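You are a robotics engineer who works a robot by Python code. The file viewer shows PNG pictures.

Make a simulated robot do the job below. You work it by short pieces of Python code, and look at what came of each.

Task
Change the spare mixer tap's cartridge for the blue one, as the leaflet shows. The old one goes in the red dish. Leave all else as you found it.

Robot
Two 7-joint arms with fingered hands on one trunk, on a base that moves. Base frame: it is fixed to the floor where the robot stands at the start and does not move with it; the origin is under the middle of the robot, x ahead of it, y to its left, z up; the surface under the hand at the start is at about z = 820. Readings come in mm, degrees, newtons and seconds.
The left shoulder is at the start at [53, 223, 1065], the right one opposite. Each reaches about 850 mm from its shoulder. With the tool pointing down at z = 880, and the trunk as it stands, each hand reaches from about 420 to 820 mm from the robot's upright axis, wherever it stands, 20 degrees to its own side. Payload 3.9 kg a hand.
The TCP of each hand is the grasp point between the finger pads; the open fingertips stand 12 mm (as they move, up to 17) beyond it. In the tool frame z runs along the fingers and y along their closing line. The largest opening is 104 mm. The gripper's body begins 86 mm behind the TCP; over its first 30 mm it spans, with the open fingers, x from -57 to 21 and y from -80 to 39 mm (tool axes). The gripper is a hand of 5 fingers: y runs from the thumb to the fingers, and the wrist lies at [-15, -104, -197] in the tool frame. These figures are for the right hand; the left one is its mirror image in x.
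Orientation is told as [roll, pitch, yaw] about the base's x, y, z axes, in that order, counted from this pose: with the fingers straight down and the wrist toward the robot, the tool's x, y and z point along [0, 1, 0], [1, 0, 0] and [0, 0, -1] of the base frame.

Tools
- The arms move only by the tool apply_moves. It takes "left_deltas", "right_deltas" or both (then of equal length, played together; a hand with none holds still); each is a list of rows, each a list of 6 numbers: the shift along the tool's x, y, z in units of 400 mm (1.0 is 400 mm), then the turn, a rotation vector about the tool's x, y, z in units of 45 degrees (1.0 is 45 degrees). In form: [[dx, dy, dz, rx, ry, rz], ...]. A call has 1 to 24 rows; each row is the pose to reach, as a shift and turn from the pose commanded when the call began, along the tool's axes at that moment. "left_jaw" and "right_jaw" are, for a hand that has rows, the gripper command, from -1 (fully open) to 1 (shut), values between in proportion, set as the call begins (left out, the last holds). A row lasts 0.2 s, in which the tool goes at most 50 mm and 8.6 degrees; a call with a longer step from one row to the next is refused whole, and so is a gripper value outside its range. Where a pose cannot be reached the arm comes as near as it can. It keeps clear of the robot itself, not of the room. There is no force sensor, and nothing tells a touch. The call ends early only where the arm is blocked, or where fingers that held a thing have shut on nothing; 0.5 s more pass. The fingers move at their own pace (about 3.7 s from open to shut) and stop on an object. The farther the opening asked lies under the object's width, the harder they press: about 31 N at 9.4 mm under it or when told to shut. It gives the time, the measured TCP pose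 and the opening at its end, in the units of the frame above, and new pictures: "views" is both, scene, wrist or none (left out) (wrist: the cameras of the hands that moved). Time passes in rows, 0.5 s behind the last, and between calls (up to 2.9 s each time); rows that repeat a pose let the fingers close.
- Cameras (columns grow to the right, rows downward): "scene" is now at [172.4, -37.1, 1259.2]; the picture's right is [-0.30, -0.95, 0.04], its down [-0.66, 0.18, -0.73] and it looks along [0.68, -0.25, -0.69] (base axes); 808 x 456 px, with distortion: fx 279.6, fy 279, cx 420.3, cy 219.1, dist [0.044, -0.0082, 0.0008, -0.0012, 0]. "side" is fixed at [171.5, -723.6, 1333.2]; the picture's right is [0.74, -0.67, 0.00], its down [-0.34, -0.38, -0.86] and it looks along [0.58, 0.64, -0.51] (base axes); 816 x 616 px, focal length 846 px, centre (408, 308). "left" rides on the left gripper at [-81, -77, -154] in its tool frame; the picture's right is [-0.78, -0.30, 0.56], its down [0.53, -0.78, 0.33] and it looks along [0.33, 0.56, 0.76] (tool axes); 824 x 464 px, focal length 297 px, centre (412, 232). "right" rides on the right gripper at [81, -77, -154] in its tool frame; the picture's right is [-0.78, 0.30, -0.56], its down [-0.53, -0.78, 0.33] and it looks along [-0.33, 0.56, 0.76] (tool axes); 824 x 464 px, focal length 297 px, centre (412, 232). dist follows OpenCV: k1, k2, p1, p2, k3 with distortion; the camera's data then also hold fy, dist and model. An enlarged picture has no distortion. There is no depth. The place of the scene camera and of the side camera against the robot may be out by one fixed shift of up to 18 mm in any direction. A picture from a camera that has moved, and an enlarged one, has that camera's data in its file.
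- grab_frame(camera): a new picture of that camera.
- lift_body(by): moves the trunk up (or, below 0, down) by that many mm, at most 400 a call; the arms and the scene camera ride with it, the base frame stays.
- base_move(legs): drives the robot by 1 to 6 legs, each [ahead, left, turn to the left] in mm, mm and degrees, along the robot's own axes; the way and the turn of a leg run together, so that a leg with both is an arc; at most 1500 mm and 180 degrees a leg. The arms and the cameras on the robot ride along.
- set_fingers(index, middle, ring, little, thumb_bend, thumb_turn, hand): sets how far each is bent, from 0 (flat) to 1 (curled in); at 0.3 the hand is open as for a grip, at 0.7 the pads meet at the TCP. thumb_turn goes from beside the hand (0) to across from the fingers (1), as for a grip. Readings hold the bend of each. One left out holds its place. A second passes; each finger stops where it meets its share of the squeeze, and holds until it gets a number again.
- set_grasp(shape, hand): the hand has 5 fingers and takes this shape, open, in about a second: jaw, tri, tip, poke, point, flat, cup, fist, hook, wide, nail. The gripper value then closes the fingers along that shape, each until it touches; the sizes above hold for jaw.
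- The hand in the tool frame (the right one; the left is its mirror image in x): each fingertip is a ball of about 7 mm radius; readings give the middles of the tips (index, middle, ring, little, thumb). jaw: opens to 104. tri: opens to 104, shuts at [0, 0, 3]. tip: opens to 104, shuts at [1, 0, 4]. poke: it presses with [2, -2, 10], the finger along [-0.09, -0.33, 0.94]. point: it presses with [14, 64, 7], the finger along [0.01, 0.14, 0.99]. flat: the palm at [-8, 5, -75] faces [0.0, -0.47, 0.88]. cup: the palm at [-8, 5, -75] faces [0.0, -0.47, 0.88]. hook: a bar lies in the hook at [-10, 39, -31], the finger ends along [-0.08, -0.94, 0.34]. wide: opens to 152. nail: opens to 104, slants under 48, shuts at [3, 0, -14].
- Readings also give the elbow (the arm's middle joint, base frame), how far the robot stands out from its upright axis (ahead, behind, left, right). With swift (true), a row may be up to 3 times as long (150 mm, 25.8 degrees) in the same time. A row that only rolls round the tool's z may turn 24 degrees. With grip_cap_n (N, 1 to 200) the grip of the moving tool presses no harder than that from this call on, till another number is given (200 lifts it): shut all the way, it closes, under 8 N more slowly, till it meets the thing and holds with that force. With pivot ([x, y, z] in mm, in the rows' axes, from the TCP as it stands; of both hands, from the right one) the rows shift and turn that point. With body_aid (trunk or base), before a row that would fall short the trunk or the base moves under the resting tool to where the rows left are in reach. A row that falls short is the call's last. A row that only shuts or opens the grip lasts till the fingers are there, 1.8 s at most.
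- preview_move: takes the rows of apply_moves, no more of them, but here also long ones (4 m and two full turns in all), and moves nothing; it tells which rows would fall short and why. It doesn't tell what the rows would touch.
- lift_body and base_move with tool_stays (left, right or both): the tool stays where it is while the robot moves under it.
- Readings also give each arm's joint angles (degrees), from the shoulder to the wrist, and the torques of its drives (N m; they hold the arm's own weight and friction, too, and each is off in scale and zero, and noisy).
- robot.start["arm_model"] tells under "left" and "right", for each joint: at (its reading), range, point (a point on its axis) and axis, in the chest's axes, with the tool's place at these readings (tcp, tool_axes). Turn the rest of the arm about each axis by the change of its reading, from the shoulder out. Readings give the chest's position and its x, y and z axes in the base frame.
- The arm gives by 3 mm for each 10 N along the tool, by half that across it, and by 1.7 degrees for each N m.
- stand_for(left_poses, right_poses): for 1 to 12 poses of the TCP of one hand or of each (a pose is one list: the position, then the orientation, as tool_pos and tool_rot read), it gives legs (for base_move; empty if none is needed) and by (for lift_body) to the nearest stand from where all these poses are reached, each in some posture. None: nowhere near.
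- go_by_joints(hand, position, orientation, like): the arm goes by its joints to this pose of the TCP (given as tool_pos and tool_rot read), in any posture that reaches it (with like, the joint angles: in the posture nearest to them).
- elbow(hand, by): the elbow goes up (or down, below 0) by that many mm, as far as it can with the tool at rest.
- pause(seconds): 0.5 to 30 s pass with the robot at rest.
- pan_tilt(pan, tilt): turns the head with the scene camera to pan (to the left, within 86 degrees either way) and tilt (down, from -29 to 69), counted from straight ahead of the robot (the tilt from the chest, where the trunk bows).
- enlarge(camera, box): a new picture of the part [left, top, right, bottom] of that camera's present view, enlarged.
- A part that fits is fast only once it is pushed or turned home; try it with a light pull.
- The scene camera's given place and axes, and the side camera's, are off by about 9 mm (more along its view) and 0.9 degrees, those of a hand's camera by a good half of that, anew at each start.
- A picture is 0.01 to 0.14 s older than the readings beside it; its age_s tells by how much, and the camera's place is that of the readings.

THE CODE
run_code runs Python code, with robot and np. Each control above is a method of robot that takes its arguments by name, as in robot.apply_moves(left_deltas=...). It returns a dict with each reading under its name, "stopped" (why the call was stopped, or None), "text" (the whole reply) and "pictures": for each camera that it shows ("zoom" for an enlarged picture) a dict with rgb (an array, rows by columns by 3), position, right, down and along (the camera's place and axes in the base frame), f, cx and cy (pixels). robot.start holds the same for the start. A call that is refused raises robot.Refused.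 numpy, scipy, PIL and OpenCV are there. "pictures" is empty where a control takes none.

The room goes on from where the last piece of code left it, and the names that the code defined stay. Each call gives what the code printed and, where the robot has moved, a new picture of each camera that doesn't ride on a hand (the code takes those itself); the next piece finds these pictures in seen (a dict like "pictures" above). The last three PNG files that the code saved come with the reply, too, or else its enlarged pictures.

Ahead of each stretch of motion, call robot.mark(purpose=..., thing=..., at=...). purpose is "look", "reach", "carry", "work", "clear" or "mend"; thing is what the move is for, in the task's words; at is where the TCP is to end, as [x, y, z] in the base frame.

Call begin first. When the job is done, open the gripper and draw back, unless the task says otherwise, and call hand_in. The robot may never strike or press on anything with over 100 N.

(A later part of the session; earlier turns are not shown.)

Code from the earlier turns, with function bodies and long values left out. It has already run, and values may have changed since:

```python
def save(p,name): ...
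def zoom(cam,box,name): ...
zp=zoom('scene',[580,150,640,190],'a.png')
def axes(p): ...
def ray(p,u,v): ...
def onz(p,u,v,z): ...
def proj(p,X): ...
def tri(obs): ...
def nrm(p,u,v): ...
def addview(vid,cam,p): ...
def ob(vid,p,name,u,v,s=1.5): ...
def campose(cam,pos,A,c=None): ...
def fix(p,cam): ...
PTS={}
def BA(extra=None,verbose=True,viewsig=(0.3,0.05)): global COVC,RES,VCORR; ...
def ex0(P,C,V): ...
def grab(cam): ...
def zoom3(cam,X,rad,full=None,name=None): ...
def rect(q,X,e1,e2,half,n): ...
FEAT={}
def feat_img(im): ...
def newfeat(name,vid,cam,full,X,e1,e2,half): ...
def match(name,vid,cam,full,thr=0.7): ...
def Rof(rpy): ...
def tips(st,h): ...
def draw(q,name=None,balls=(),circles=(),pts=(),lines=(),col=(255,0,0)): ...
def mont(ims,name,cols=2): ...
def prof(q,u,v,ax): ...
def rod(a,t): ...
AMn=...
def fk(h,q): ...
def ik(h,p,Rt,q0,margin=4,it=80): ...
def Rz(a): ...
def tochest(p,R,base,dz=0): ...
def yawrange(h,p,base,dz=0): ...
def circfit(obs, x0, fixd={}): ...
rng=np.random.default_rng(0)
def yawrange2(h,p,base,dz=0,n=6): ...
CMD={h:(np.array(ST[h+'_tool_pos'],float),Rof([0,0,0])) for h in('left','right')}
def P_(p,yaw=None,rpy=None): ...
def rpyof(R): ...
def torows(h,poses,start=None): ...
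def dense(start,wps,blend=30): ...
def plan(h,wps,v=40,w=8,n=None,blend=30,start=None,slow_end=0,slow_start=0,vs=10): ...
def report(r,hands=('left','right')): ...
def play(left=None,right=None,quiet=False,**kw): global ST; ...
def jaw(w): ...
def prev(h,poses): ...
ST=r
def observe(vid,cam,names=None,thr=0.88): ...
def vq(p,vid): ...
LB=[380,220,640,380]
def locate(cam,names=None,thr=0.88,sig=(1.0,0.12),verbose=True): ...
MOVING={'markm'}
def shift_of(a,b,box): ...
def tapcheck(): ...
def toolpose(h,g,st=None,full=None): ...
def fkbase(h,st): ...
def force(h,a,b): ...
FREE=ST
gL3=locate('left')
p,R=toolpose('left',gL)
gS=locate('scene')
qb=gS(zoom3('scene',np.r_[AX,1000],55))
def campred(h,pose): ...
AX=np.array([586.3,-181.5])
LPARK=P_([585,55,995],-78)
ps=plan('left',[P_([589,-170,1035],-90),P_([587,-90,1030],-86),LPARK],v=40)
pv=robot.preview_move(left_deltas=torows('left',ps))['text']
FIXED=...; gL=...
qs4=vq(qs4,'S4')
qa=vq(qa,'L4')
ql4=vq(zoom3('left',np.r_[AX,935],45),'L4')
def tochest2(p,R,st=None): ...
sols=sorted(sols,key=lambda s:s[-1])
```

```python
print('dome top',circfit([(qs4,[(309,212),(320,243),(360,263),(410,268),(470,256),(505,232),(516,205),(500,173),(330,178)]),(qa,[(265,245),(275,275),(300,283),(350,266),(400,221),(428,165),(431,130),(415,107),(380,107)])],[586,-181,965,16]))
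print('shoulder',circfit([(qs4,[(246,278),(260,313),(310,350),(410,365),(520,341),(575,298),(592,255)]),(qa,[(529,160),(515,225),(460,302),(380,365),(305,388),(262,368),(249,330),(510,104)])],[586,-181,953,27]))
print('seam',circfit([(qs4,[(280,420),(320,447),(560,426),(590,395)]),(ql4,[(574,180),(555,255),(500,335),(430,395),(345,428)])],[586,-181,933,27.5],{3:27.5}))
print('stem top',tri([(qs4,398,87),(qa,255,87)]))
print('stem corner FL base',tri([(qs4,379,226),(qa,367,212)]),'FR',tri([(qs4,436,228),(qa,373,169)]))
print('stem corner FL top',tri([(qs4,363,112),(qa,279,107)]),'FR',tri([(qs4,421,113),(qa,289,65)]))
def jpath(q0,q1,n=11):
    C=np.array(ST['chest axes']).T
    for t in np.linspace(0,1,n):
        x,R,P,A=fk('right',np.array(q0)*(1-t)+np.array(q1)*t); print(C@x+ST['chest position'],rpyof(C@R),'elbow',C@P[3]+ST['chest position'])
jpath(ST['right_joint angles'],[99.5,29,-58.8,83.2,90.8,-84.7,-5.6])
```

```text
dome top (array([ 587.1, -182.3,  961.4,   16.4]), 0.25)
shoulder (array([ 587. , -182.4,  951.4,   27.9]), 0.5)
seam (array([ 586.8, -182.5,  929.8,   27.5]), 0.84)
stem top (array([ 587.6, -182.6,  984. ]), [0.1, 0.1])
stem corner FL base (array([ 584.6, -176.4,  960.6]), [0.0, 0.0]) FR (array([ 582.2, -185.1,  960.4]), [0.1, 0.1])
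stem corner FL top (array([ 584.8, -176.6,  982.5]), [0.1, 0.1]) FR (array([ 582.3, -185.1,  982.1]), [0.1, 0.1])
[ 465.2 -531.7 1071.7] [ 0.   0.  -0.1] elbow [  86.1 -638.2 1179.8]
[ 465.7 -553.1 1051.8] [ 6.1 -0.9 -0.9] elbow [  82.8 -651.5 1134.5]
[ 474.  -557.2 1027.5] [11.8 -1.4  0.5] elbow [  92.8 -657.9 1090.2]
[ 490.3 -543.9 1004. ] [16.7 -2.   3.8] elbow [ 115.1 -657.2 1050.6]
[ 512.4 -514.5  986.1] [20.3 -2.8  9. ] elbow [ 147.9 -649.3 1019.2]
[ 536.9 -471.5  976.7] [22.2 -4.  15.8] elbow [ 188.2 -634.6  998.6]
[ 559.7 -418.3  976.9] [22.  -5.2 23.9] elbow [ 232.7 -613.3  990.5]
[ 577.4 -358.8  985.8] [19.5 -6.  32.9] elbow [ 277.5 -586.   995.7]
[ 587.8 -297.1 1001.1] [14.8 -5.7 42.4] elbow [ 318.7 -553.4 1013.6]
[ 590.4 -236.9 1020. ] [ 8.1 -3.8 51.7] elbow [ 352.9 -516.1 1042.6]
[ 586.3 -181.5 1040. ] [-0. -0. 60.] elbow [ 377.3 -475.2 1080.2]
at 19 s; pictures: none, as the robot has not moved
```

```python
AX=np.array([587.0,-182.4])
q,ok=ik('right',*tochest2(np.r_[AX,1045],Rof([0,0,35])),[108,32,-75,83,95,-75,10]); print(q,ok); jpath(ST['right_joint angles'],q,6)
robot.mark(purpose='reach',thing='dome',at=[587,-182.4,945])
ST=robot.set_grasp(shape='tri',hand='right')
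r=robot.go_by_joints(hand='right',position=[587,-182.4,1045],orientation=[0,0,35],like=q.tolist()); ST=r
CMD['right']=P_([587,-182.4,1045],35); report(r)
lev3=zoom('left',LB,'b.png')
R5=observe('R5','right',names=FIXED); save(R5,'a.png')
BA(ex0,viewsig=(0.8,0.07))
for n in ['Cm','Hm','mark','markm','red','stemtop']: print(n,PTS.get(n))
prev('right',[P_(np.r_[AX,950],35),P_(np.r_[AX,950],-70),P_(np.r_[AX,950],10),P_(np.r_[AX,950],120)])
gS=locate('scene'); draw(gS(zoom3('scene',np.r_[AX,1040],75)),'c.png',balls=tips(ST,'right'))
```

```text
[112.8  33.4 -78.1  91.5  87.  -75.7  25.8] True
[ 465.2 -531.7 1071.7] [ 0.   0.  -0.1] elbow [  86.1 -638.2 1179.8]
[ 476.  -550.3 1025.4] [14.1 -1.  -3.8] elbow [  89.9 -657.7 1093.9]
[ 517.6 -496.3  988.4] [24.1 -0.8  1.4] elbow [ 146.  -651.1 1029.9]
[ 562.9 -392.1  986.7] [26.1 -1.6 12.6] elbow [ 231.4 -619.2 1014.2]
[ 585.4 -275.  1012.3] [17.8 -1.9 25.5] elbow [ 312.2 -565.4 1054.9]
[ 586.9 -182.5 1045.1] [-0. -0. 35.] elbow [ 357.1 -495.1 1139. ]
t 24.4 stopped None
left [582.5, 57.1, 997.1] [0.0, -0.2, -78.3] cmd [585.  55. 995.] [  0.   0. -78.] w 28.3
  tips [[-9.2, 21.1, 4.1], [9.4, 22.6, 3.9], [25.0, -4.8, -66.4], [37.0, -5.5, -70.9], [0.2, -23.0, 3.4]] 
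  q [86.5, 34.1, -42.7, 79.6, 94.1, -97.2, -34.2] tau [16.52, 1.48, 5.74, 3.36, 0.52, 0.63, -0.21]
right [587.2, -181.8, 1044.5] [-0.1, 0.0, 35.1] cmd [ 587.  -182.4 1045. ] [ 0.  0. 35.] w 102.1
  tips [[8.7, 58.2, 2.4], [-8.9, 58.9, 3.4], [-24.9, -6.6, -54.9], [-37.4, -8.8, -61.4], [0.0, -60.3, 2.0]] 
  q [111.1, 33.0, -75.1, 92.0, 85.3, -77.6, 26.1] tau [17.41, 0.87, 9.12, -1.09, -0.26, 0.49, 0.15]
R5 9 matches
cost 29.179211491580773 n 240
scene [7.9, 15.8, 6.59, -0.39, 0.68, 0.38] +- [1.03, 1.97, 1.87, 0.1, 0.11, 0.1]
side [-4.45, 3.13, 8.52, -0.04, 0.78, -0.44] +- [2.23, 2.55, 2.33, 0.11, 0.16, 0.12]
left [-2.42, 2.87, 8.0, -0.24, -0.23, 0.21] +- [1.41, 0.98, 1.88, 0.09, 0.09, 0.11]
right [0.85, -2.58, -7.54, -0.66, -0.53, 0.35] +- [1.54, 1.17, 1.94, 0.1, 0.09, 0.11]
outliers []
Cm [ 533.1 -218.5  853. ]
Hm [ 566.1 -120.6  853. ]
mark [ 583.9 -181.2  993.2]
markm [ 584.5 -181.   993.1]
red [ 375.4 -557.8  863.8]
stemtop [ 390.1 -560.2  902.5]
every row is in reach
right fingertips at the last pose, as now bent (base frame): [[550.0, -137.0, 947.0], [565.0, -127.0, 946.0], [612.0, -176.0, 1005.0], [623.0, -171.0, 1012.0], [617.0, -234.0, 948.0]]
scene located by 20 shift [ 0.   0.1 -0.1] rot [-0.0, 0.0, -0.0] rms 0.13
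at 24 s; pictures: scene, side, b.png, a.png, c.png
```

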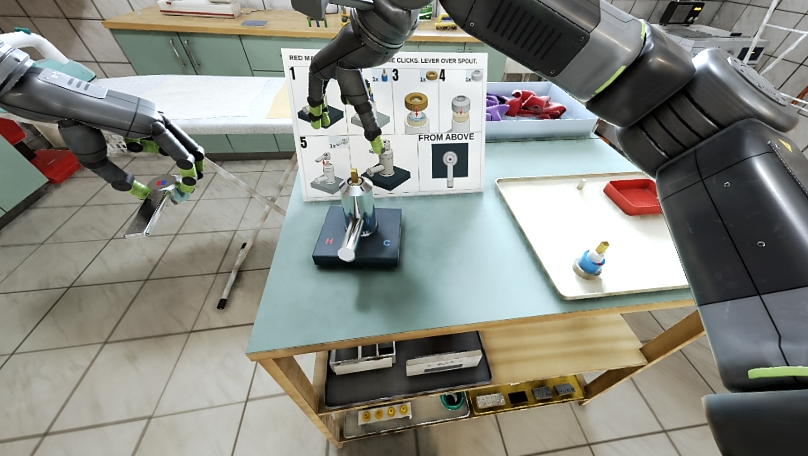

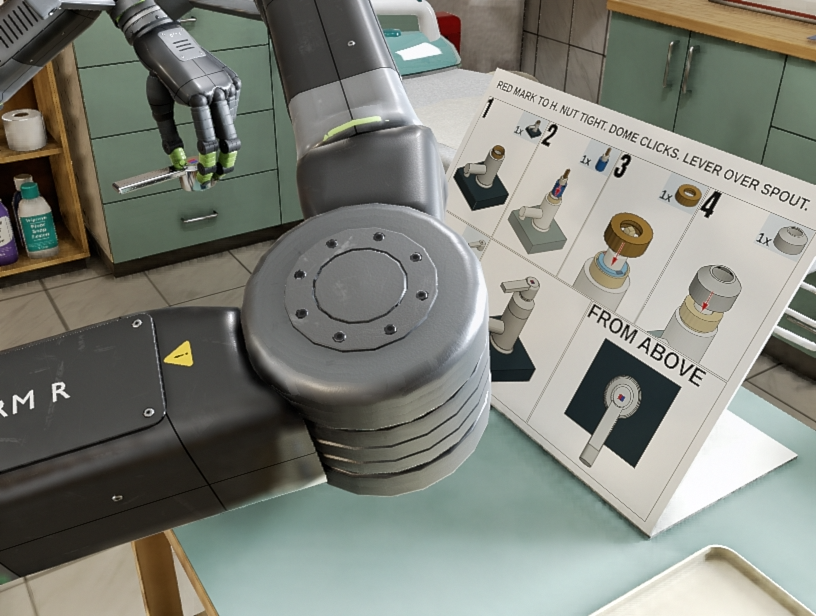

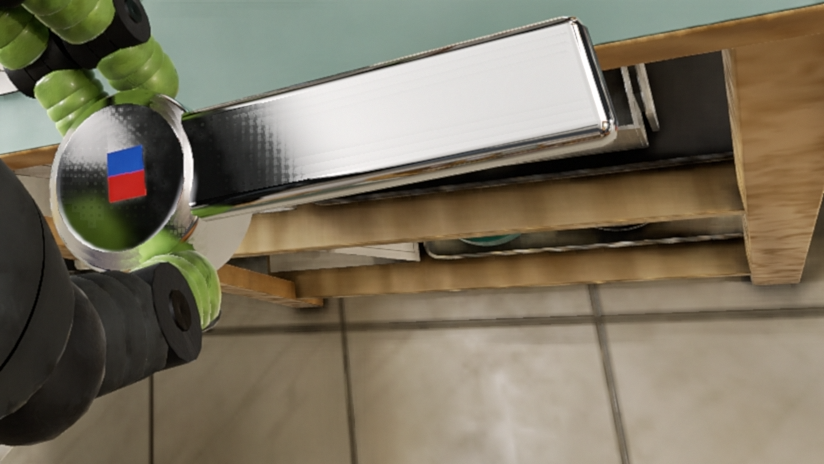

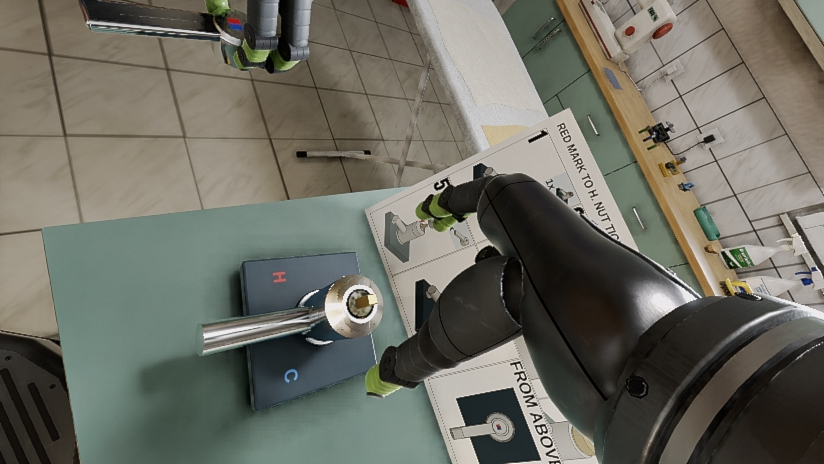

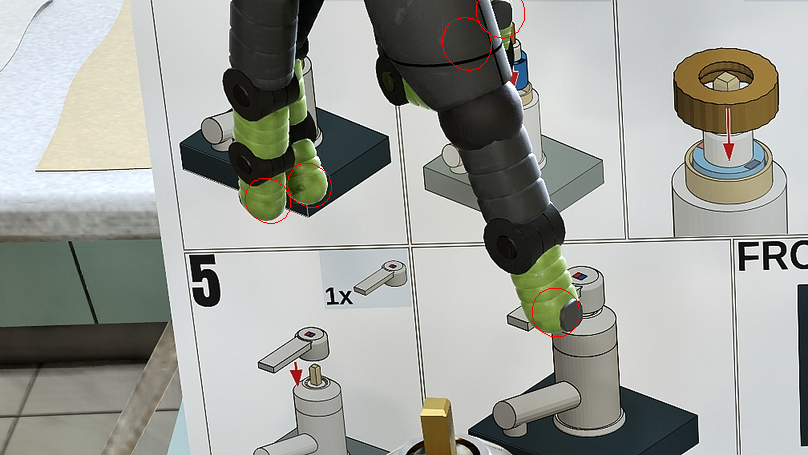

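```python
robot.mark(purpose='reach',thing='dome',at=[587,-182.4,945])
play(right=plan('right',[P_(np.r_[AX,945],35)],v=30),right_jaw=jaw(70))
gR=locate('right'); p,R=toolpose('right',gR); print('tool',p,rpyof(R)); gS=locate('scene'); gL=locate('left')
B=p+np.array(ST['right_fingertips'])@R.T
cs=[(np.r_[AX,961.3],16.4),(np.r_[AX,951.3],27.7)]
draw(gR(zoom3('right',np.r_[AX,955],50)),'a.png',balls=B[[0,1,4]],circles=cs)
draw(gS(zoom3('scene',np.r_[AX,955],55)),'b.png',balls=B[[0,1,4]],circles=cs)
draw(gL(zoom3('left',np.r_[AX,955],55)),'c.png',balls=B[[0,1,4]],circles=cs)
```

```text
t 25.8 stopped None
right [586.4, -182.6, 944.8] [-0.1, 0.0, 35.1] cmd [ 587.  -182.4  945. ] [ 0.  0. 35.] w 69.4
  tips [[9.0, 41.5, 4.1], [-9.2, 41.7, 4.3], [-24.9, -6.6, -54.9], [-37.4, -8.8, -61.4], [0.1, -43.4, 2.5]] 
  q [101.6, 36.4, -79.8, 99.6, 76.2, -68.8, 30.2] tau [16.59, 1.09, 9.58, -0.15, -0.42, 0.58, 0.14]
right located by 11 shift [0.2 0.5 1.2] rot [-0.01, 0.1, -0.07] rms 0.45
tool [ 586.9 -182.3  946.2] [-0.2 -0.  35.1]
scene located by 12 shift [ 0.   0.1 -0. ] rot [-0.0, -0.0, -0.0] rms 0.09
left located by 15 shift [-0.3 -0.  -0.5] rot [0.02, 0.01, 0.01] rms 0.17
at 26 s; pictures: scene, side, a.png, b.png, c.png
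```

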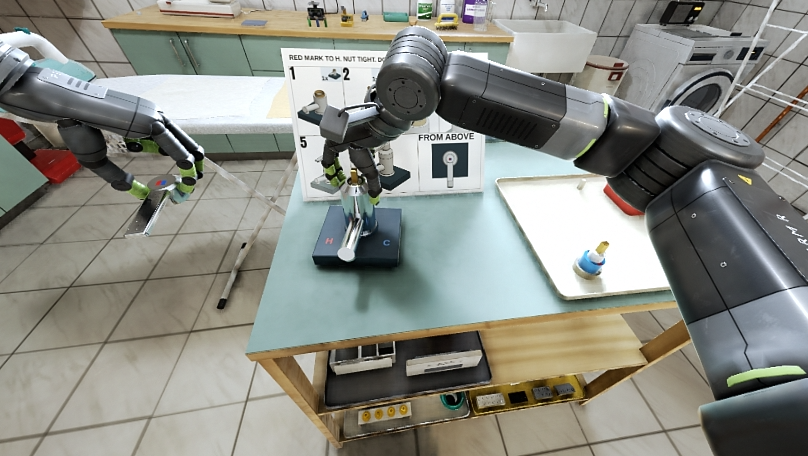

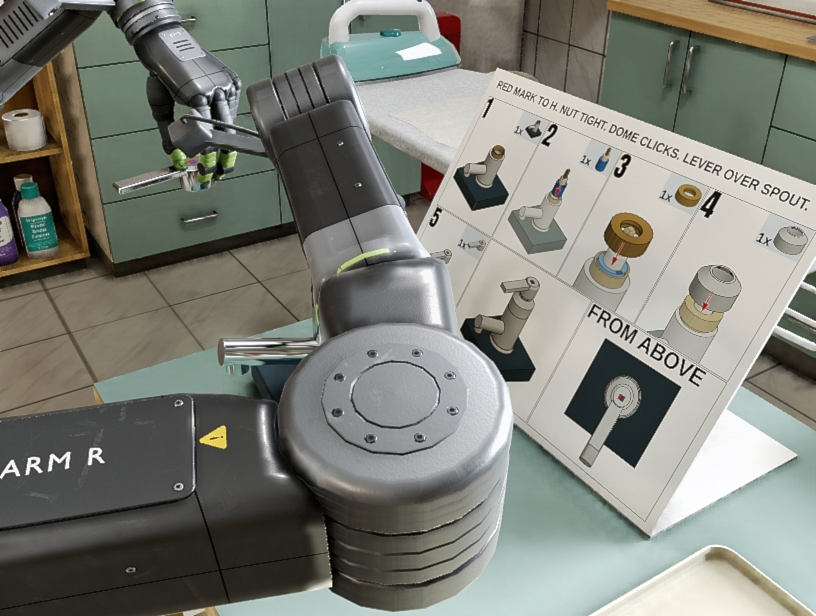

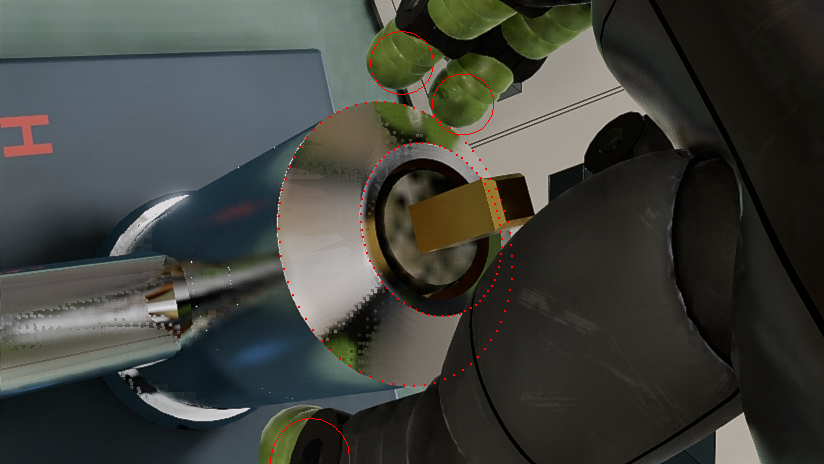

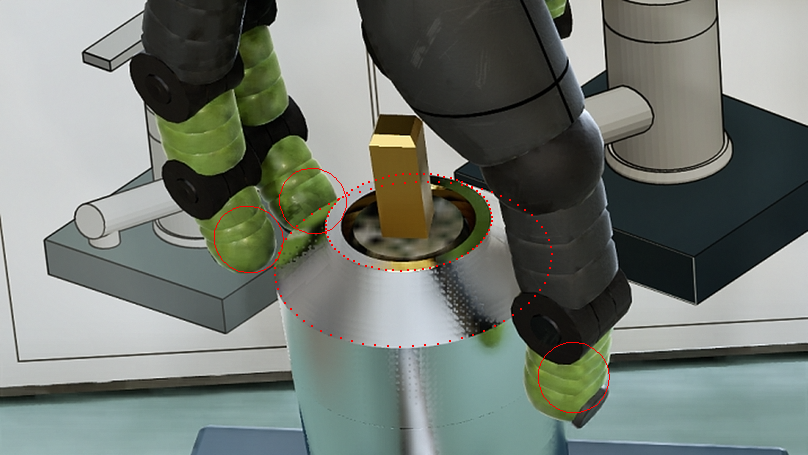

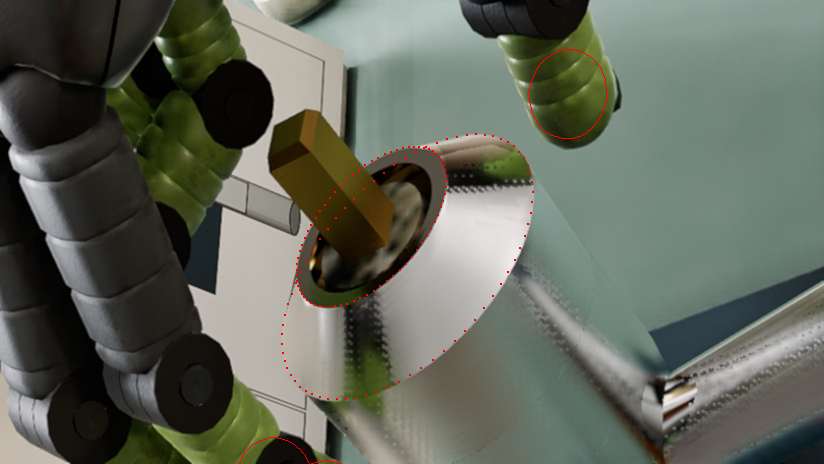

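```python
FREE=ST
robot.mark(purpose='work',thing='dome: pull it off',at=[587,-182.4,1015])
play(right=[CMD['right']],right_jaw=1,grip_cap_n=28)
print(force('right',FREE,ST))
RB=[340,215,470,375]
dome_ref=zoom('right',RB,'a.png')
gR=locate('right'); DOME_POSE=toolpose('right',gR); print(DOME_POSE[0],rpyof(DOME_POSE[1]))
play(right=plan('right',[P_(np.r_[AX,959],35)],v=4))
print(force('right',FREE,ST)); tapcheck()
dome1=zoom('right',RB,'b.png')
gS=locate('scene'); draw(gS(zoom3('scene',np.r_[AX,945],60)),'c.png',circles=cs)
```

```text
t 27.6 stopped None
right [586.5, -182.6, 944.8] [-0.1, 0.0, 35.1] cmd [ 587.  -182.4  945. ] [ 0.  0. 35.] w 43.2
  tips [[9.3, 29.5, 4.0], [-8.6, 31.0, 4.3], [-25.5, -6.3, -61.3], [-36.9, -6.5, -67.0], [-0.9, -31.6, 3.3]] 
  q [101.6, 36.4, -79.8, 99.5, 76.3, -68.8, 30.1] tau [17.49, 0.37, 9.63, -0.49, -0.3, 0.46, 0.14]
('hand pushes (N, Nm z)', [-0.8, -0.48, 0.63, -0.02], '+-', [0.42, 0.39, 0.76, 0.06])
right located by 11 shift [0.2 0.5 1.2] rot [-0.01, 0.1, -0.08] rms 0.44
[ 586.9 -182.3  946.2] [-0.2 -0.  35.1]
t 28.8 stopped None
right [587.2, -181.7, 959.2] [-0.1, 0.0, 35.1] cmd [ 587.  -182.4  959. ] [ 0.  0. 35.] w 41.7
  tips [[9.5, 30.4, 4.5], [-8.6, 31.0, 4.3], [-24.6, -4.2, -66.2], [-36.8, -4.6, -71.0], [-0.9, -31.6, 3.3]] 
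  q [102.8, 36.0, -78.9, 98.8, 77.6, -70.2, 29.6] tau [17.22, 0.44, 9.73, -0.87, -0.3, 0.52, 0.09]
('hand pushes (N, Nm z)', [-0.35, -0.32, 0.37, 0.02], '+-', [0.42, 0.39, 0.76, 0.06])
tap check {'Hm': [0.1, 0.1], 'Cm': [0.1, 0.1], 'f23': [0.1, 0.1], 'f22': [0.2, 0.1], 'f18': None}
scene located by 10 shift [0.  0.1 0. ] rot [0.0, -0.01, -0.0] rms 0.08
at 29 s; pictures: scene, side, a.png, b.png, c.png
```

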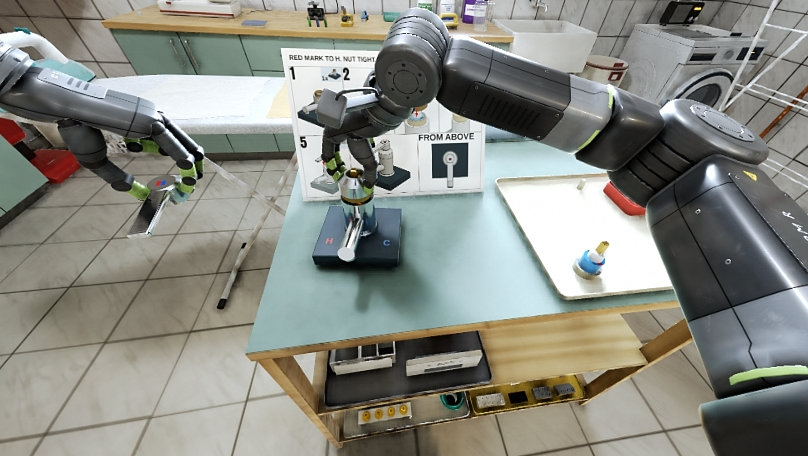

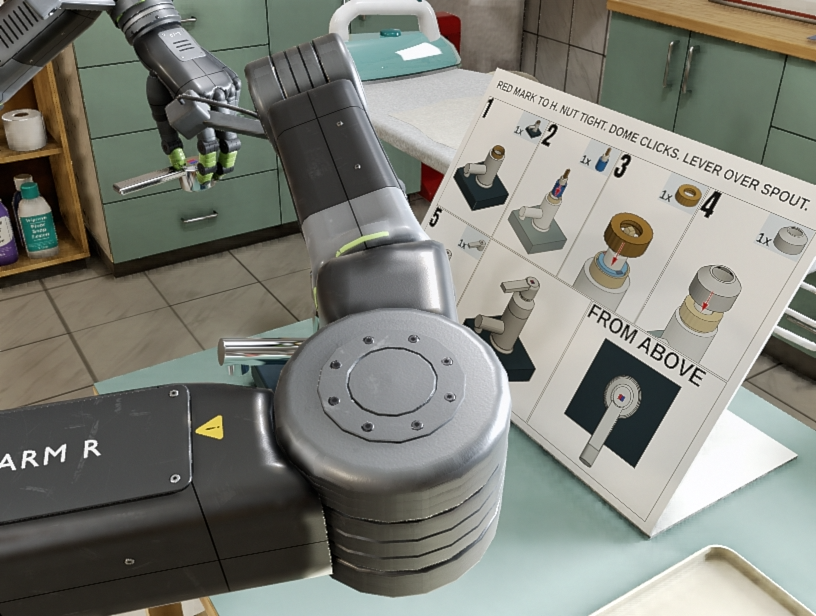

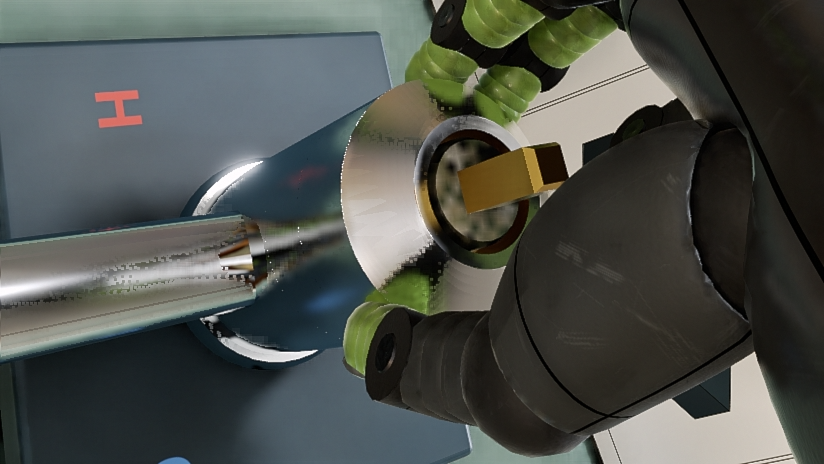

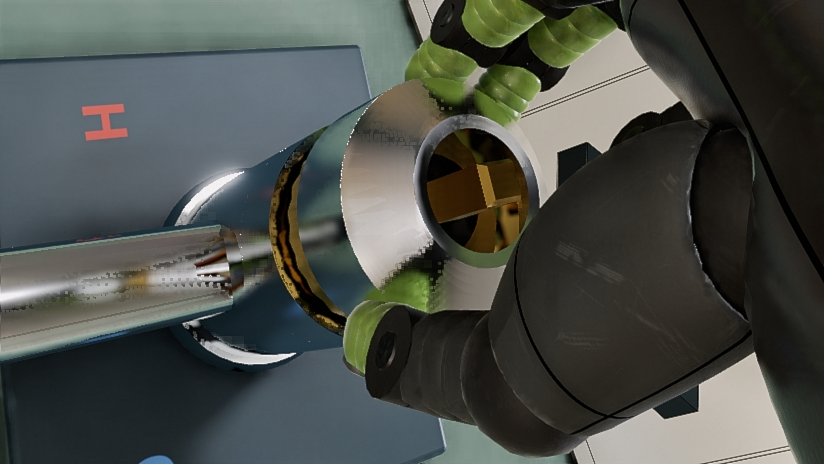

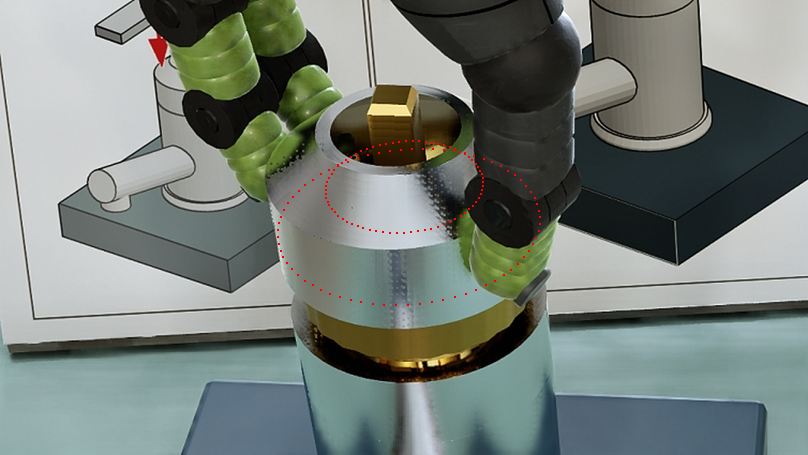

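```python
DP=np.array([585.,-585.])
robot.mark(purpose='carry',thing='dome: set it on the tray',at=[585,-585,846])
ps=plan('right',[P_(np.r_[AX,1030],35),P_([586,-400,1010],28),P_(np.r_[DP,930],20),P_(np.r_[DP,865],20)],v=45,blend=25,slow_start=15,vs=9); print(len(ps))
pv=robot.preview_move(right_deltas=torows('right',ps+[P_(np.r_[DP,843],20)]))['text']; print(pv)
if 'every row' in pv:
    play(right=ps)
    R6=observe('R6','right',names=FIXED); save(R6,'a.png')
    S6=observe('S6','scene',names=FIXED); L6=observe('L6','left',names=FIXED)
    gS=locate('scene'); gL=locate('left')
    qs6=gS(zoom3('scene',np.r_[AX,950],45)); draw(qs6,'b.png')
    ql6=gL(zoom3('left',np.r_[AX,950],45)); draw(ql6,'c.png')
```

```text
16
every row is in reach
right fingertips at the last pose, as now bent (base frame): [[610.0, -565.0, 839.0], [617.0, -583.0, 839.0], [590.0, -610.0, 909.0], [593.0, -621.0, 914.0], [555.0, -596.0, 840.0]]
t 33.1 stopped None
right [583.8, -586.2, 865.2] [0.2, 0.1, 20.0] cmd [ 585. -585.  865.] [ 0.  0. 20.] w 41.8
  tips [[9.5, 30.4, 4.5], [-8.6, 31.0, 4.3], [-24.6, -4.2, -66.2], [-36.8, -4.6, -71.0], [2.0, -32.0, 3.2]] 
  q [88.3, 74.6, -76.5, 80.6, 97.1, -57.4, -17.3] tau [12.26, 2.83, 9.85, 0.52, 0.3, 0.64, 0.1]
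R6 1 matches
S6 27 matches
L6 17 matches
scene located by 27 shift [ 0.   0.1 -0.1] rot [0.0, -0.0, -0.0] rms 0.13
left located by 17 shift [-1.2  0.1  0.4] rot [0.03, -0.01, -0.1] rms 0.27
at 33 s; pictures: scene, side, a.png, b.png, c.png
```

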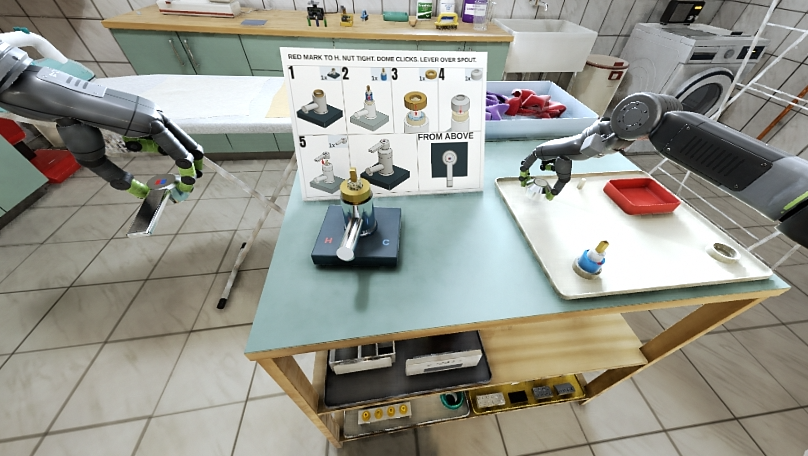

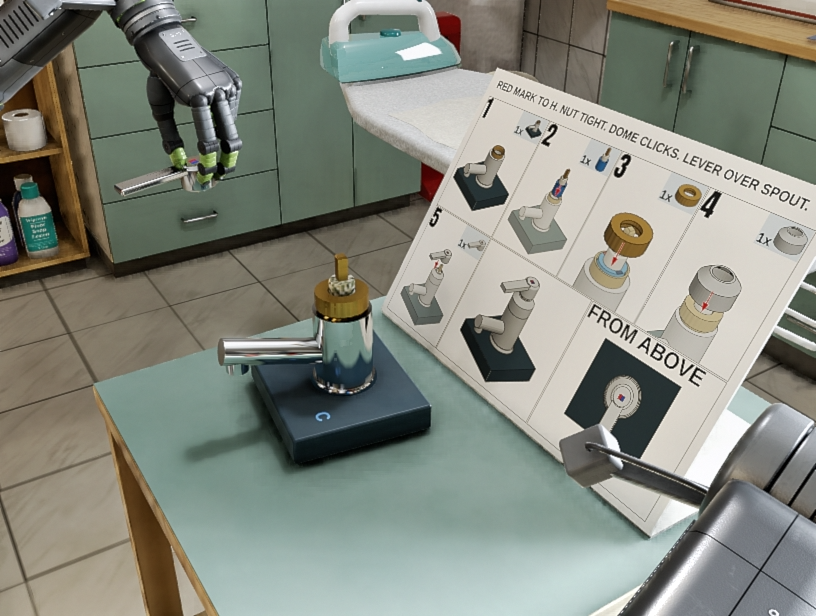

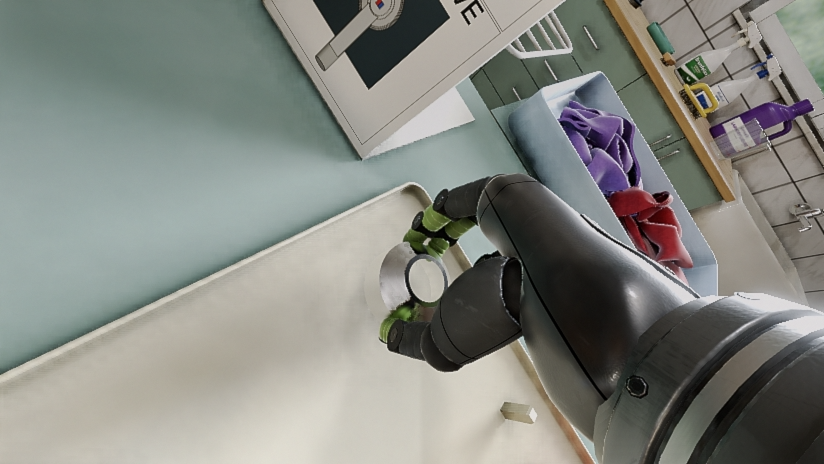

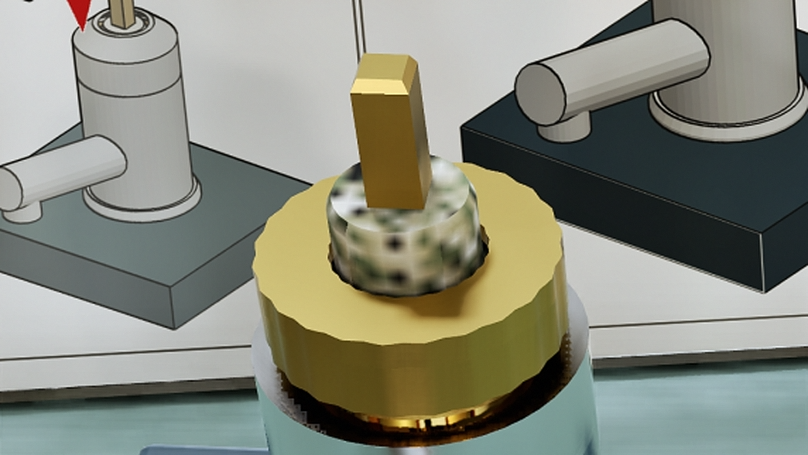

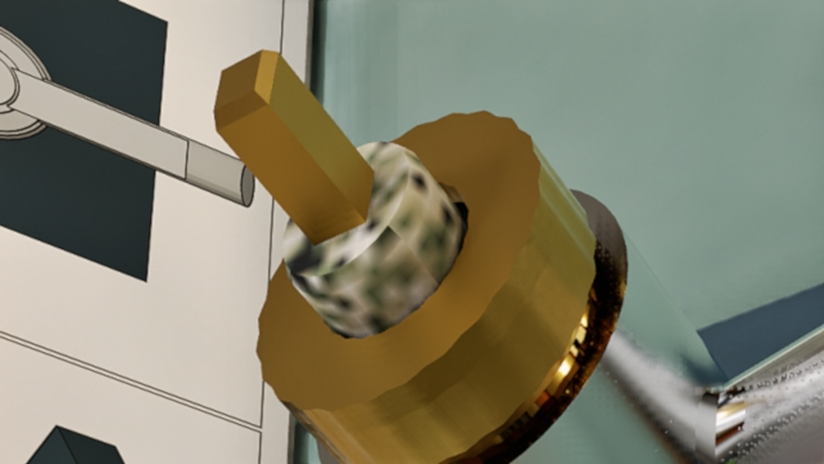

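```python
D6=observe('D6','side',names=FIXED)
qd6=zoom3('side',np.r_[AX,950],45); draw(qd6,'a.png')
qp6=zoom3('right',[600,-728,838],30); draw(qp6,'b.png')
qps=gS(zoom3('scene',[600,-728,838],30)); draw(qps,'c.png')
print('nut top',circfit([(qs6,[(252,262),(270,300),(305,328),(380,345),(455,341),(520,318),(560,270),(563,235),(520,180),(290,195)]),(ql6,[(258,350),(275,395),(320,409),(400,378),(470,320),(520,240),(540,165),(515,120),(460,113)])],[587,-182,949,24]))
print('nut bottom',circfit([(qs6,[(272,355),(300,392),(370,418),(440,417),(510,394),(556,352)]),(ql6,[(596,255),(580,325),(535,395),(470,450)])],[587,-182,934,24],{3:24}))
print('body top',circfit([(qs6,[(252,352),(290,412),(360,441),(430,446),(510,428),(570,385),(590,335)]),(ql6,[(600,203),(628,260),(605,350),(560,415)])],[587,-182,930,27.5]))
print('neck top',circfit([(qs6,[(329,195),(345,221),(400,233),(455,213),(470,186),(450,162)]),(ql6,[(284,250),(305,277),(355,258),(395,215),(412,165),(385,142)])],[587,-182,960,11]))
```

```text
D6 25 matches
nut top (array([ 586.9, -182.7,  949.3,   24.9]), 1.41)
nut bottom (array([ 586.5, -182. ,  933.4,   24. ]), 0.42)
body top (array([ 587.3, -182.8,  930. ,   27.8]), 0.42)
neck top (array([ 587.5, -182. ,  960.2,   11. ]), 0.27)
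at 33 s; pictures: a.png, b.png, c.png
```

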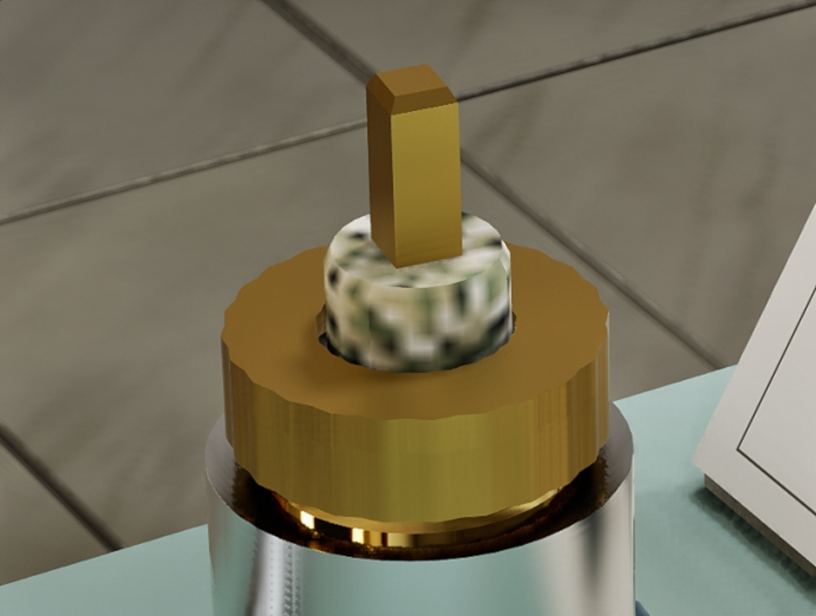

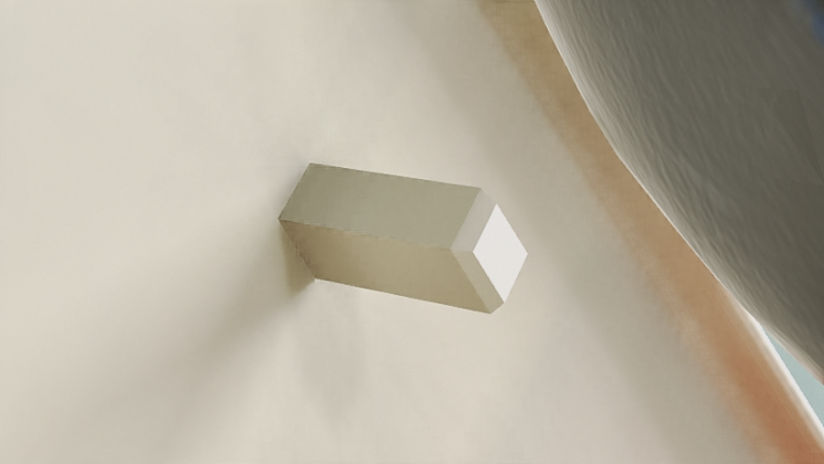

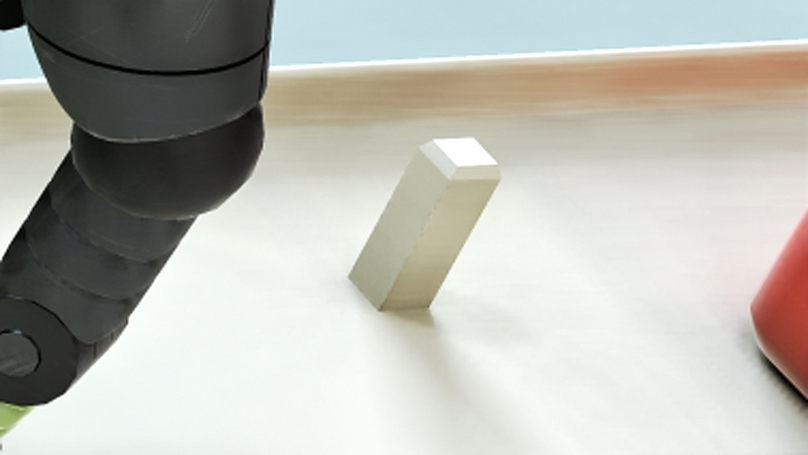

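```python
nut_tight_side=qd6
for n,a,b in [('pg1',(311,163),(348,277)),('pg2',(278,218),(380,311)),('pg3',(315,277),(429,307)),('pgt',(500,253),(466,152))]:
    print(tri([(qp6,*a),(qps,*b)])); ob('R6',qp6,n,*a,2); ob('S6',qps,n,*b,3)
for n,u,v in [('pg1',314,279),('pg2',338,301),('pg3',371,299),('pgt',400,189)]: ob('S0',zp,n,u,v,3)
ob('S6',qs6,'oldstem',386,67,2); ob('L6',ql6,'oldstem',240,78,2); ob('D6',qd6,'oldstem',411,80,2)
BA(ex0,viewsig=(0.8,0.07))
for n in ['Cm','Hm','oldstem','pg1','pg2','pg3','red','blue','stemtop']: print(n,PTS.get(n))
dome2=zoom('right',RB,'a.png')
```

```text
(array([ 602.1, -723.2,  828.2]), [0.2, 0.2])
(array([ 593.2, -721.5,  828.4]), [0.4, 0.4])
(array([ 591.5, -729.7,  828.8]), [0.4, 0.4])
(array([ 596. , -725.5,  856.8]), [0.3, 0.3])
cost 34.072476318601225 n 325
scene [8.08, 16.17, 6.44, -0.37, 0.69, 0.4] +- [0.95, 1.91, 1.83, 0.09, 0.09, 0.09]
side [-4.61, 3.85, 7.65, -0.02, 0.83, -0.46] +- [1.84, 2.37, 1.99, 0.09, 0.13, 0.1]
left [-2.25, 2.83, 7.98, -0.23, -0.24, 0.21] +- [1.4, 0.96, 1.87, 0.08, 0.08, 0.1]
right [1.1, -2.32, -7.77, -0.67, -0.51, 0.36] +- [1.51, 1.14, 1.93, 0.09, 0.09, 0.1]
outliers []
Cm [ 533.3 -218.8  852.4]
Hm [ 566.4 -120.8  852.4]
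oldstem [ 587.6 -182.7  983.7]
pg1 [ 603.1 -725.7  826.7]
pg2 [ 593.9 -723.5  827.2]
pg3 [ 592.2 -732.   827.4]
red [ 375.3 -558.5  863.2]
blue [ 405.  -563.9  862.2]
stemtop [ 390.  -560.9  902. ]
at 33 s; pictures: a.png
```

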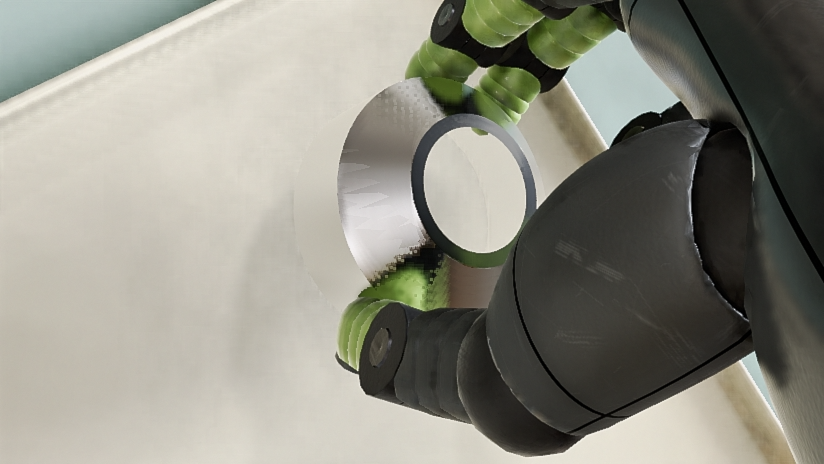

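```python
FREE=ST
robot.mark(purpose='carry',thing='dome: set it on the tray',at=[585,-585,843])
play(right=plan('right',[P_(np.r_[DP,842.7],20)],v=10,vs=4,slow_end=4))
print(force('right',FREE,ST)); DOME_PARK=CMD['right']; DOME_PARK_ST=ST
dome3=zoom('right',RB,'a.png')
robot.mark(purpose='clear',thing='dome',at=[585,-585,900])
play(right=[CMD['right']],right_jaw=jaw(68))
dome4=zoom('right',RB,'b.png')
AX=np.array([587.2,-182.6])
for y0,y1 in [(-110,160),(-100,140),(-90,130),(-80,120)]:
    print(y0,y1); prev('right',[P_(np.r_[DP,950],20),P_(np.r_[AX,1020],y0*.7),P_(np.r_[AX,945],y0)]+[P_(np.r_[AX,945],y) for y in np.linspace(y0,y1,15)[1:]]+[P_(np.r_[AX,1010],y1)])
```

```text
t 34.4 stopped None
right [586.4, -585.5, 842.2] [0.2, 0.1, 20.0] cmd [ 585.  -585.   842.7] [ 0.  0. 20.] w 41.8
  tips [[9.5, 30.4, 4.5], [-8.6, 31.0, 4.3], [-24.6, -4.2, -66.2], [-36.8, -4.6, -71.0], [0.8, -32.7, 2.5]] 
  q [85.5, 74.4, -76.9, 80.2, 97.4, -54.3, -18.2] tau [11.5, 3.78, 9.63, 0.11, 0.35, 0.69, 0.06]
('hand pushes (N, Nm z)', [-0.04, -0.32, 0.12, -0.02], '+-', [0.46, 0.27, 0.75, 0.06])
t 36.0 stopped None
right [586.8, -585.1, 842.5] [0.2, 0.1, 20.0] cmd [ 585.  -585.   842.7] [ 0.  0. 20.] w 70.1
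  tips [[9.2, 40.6, 3.3], [-8.3, 42.9, 4.5], [-25.7, -7.2, -55.9], [-37.0, -7.8, -63.9], [-0.3, -42.7, 3.3]] 
  q [85.6, 74.4, -76.9, 80.2, 97.3, -54.3, -18.1] tau [11.7, 3.5, 9.63, 0.37, 0.27, 0.58, 0.07]
-110 160
right hand would fall short: row 18 (row 18: joint 5, 6 at its end (1 is at the shoulder); short by 60.0 mm and 1.0 degrees; no clear posture reaches the last pose from here; it does with the base 100.0 mm ahead and 0.0 to the left; it does with the tool turned by [-10.0, -28.0, 0.0] degrees about the base axes; with body_aid the robot looks for a place from which the rows are in reach)
right fingertips at the last pose, as now bent (base frame): [[546.0, -177.0, 1006.0], [551.0, -160.0, 1006.0], [602.0, -161.0, 1066.0], [607.0, -151.0, 1074.0], [628.0, -197.0, 1007.0]]
-100 140
every row is in reach
right fingertips at the last pose, as now bent (base frame): [[550.0, -163.0, 1006.0], [561.0, -149.0, 1006.0], [609.0, -168.0, 1066.0], [617.0, -159.0, 1074.0], [620.0, -210.0, 1007.0]]
-90 130
every row is in reach
right fingertips at the last pose, as now bent (base frame): [[554.0, -157.0, 1006.0], [567.0, -145.0, 1006.0], [611.0, -172.0, 1066.0], [621.0, -165.0, 1074.0], [615.0, -216.0, 1007.0]]
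-80 120
every row is in reach
right fingertips at the last pose, as now bent (base frame): [[559.0, -152.0, 1006.0], [574.0, -142.0, 1006.0], [612.0, -176.0, 1066.0], [623.0, -171.0, 1074.0], [609.0, -220.0, 1007.0]]
at 36 s; pictures: scene, side, a.png, b.png
```

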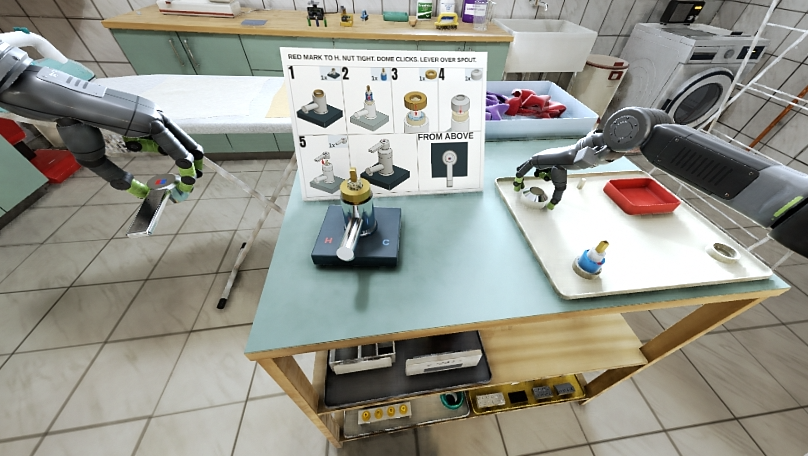

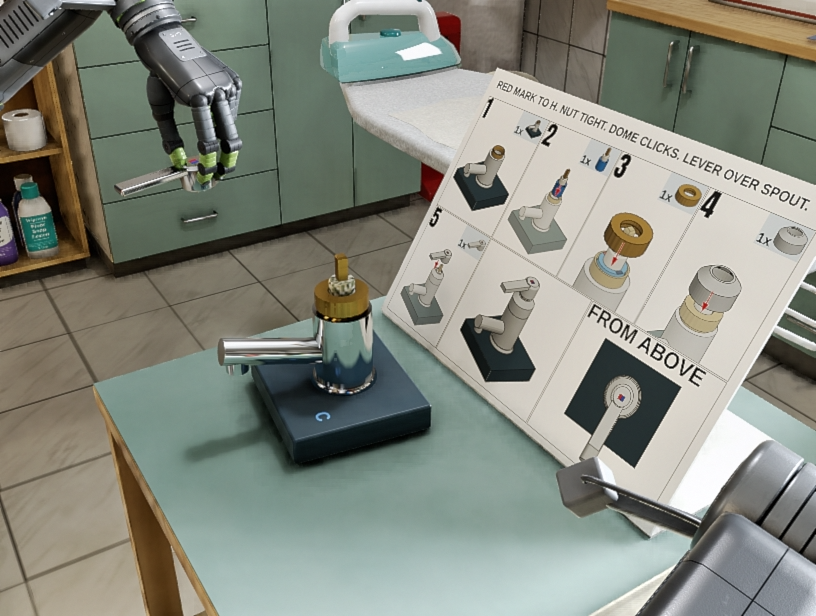

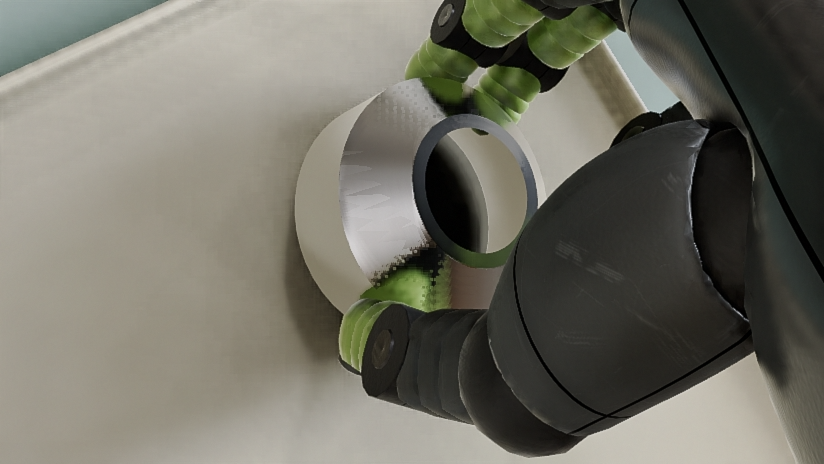

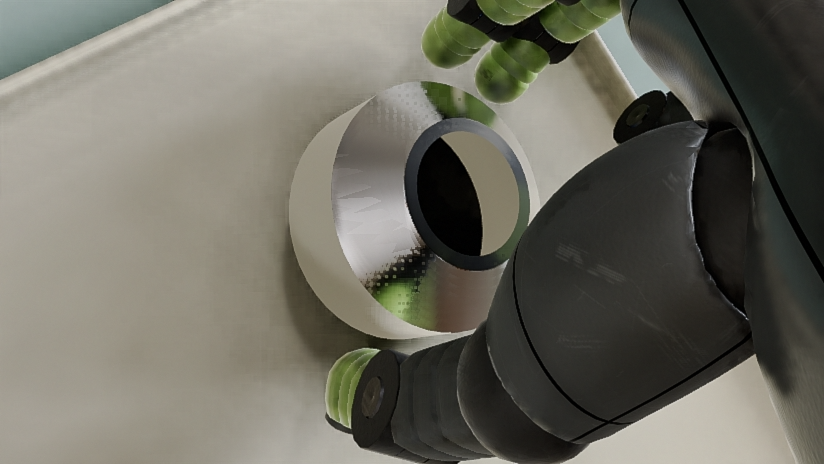

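```python
robot.mark(purpose='reach',thing='nut',at=[587.2,-182.6,944.5])
ps=plan('right',[P_(np.r_[DP,915],20),P_([586,-360,1015],-30),P_(np.r_[AX,1025],-62),P_(np.r_[AX,944.5],-70)],v=45,blend=30,slow_end=10); print(len(ps))
pv=robot.preview_move(right_deltas=torows('right',ps))['text']; print(pv)
def look3(X,rad=50,circles=(),balls=True,names=('a.png','b.png','c.png'),h='right',cams=('right','scene','left')):
    global G,Q,TP
    G={c:locate(c) for c in cams}; TP=toolpose(h,G[h]); print('tool',TP[0],rpyof(TP[1]))
    B=(TP[0]+np.array(ST[h+'_fingertips'])@TP[1].T)[[0,1,4]] if balls else ()
    Q={}
    for c,n in zip(cams,names):
        z=zoom3(c,X,rad)
        if z is not None: Q[c]=G[c](z); draw(Q[c],n,balls=B,circles=circles)
if 'every row' in pv:
    play(right=ps,right_jaw=jaw(62))
    R7=observe('R7','right',names=FIXED)
    look3(np.r_[AX,950],circles=[(np.r_[AX,949.2],24.6)])
```

```text
16
every row is in reach
right fingertips at the last pose, as now bent (base frame): [[610.0, -218.0, 940.0], [593.0, -225.0, 940.0], [561.0, -185.0, 1000.0], [550.0, -188.0, 1008.0], [572.0, -142.0, 941.0]]
t 40.5 stopped None
right [587.1, -182.5, 944.6] [-0.2, 0.0, -69.8] cmd [ 587.2 -182.6  944.5] [  0.   0. -70.] w 61.5
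  tips [[9.1, 38.9, 2.8], [-9.2, 38.9, 3.8], [-25.7, -7.2, -55.9], [-36.0, -7.8, -61.9], [0.2, -39.3, 2.5]] 
  q [122.1, 6.3, -110.8, 76.8, 90.5, -104.9, 132.2] tau [18.46, 2.33, 6.88, -2.89, -0.56, -0.56, 0.14]
R7 8 matches
right located by 8 shift [-1.9 -0.5  1. ] rot [-0.06, -0.05, 0.05] rms 0.54
scene located by 9 shift [-0.  -0.1  0. ] rot [0.0, -0.01, 0.01] rms 0.09
left located by 11 shift [ 0.2  0.8 -0.4] rot [-0.05, -0.11, 0.05] rms 0.35
tool [ 585.1 -182.7  945.5] [ -0.2   0.1 -69.9]
at 41 s; pictures: scene, side, a.png, b.png, c.png
```

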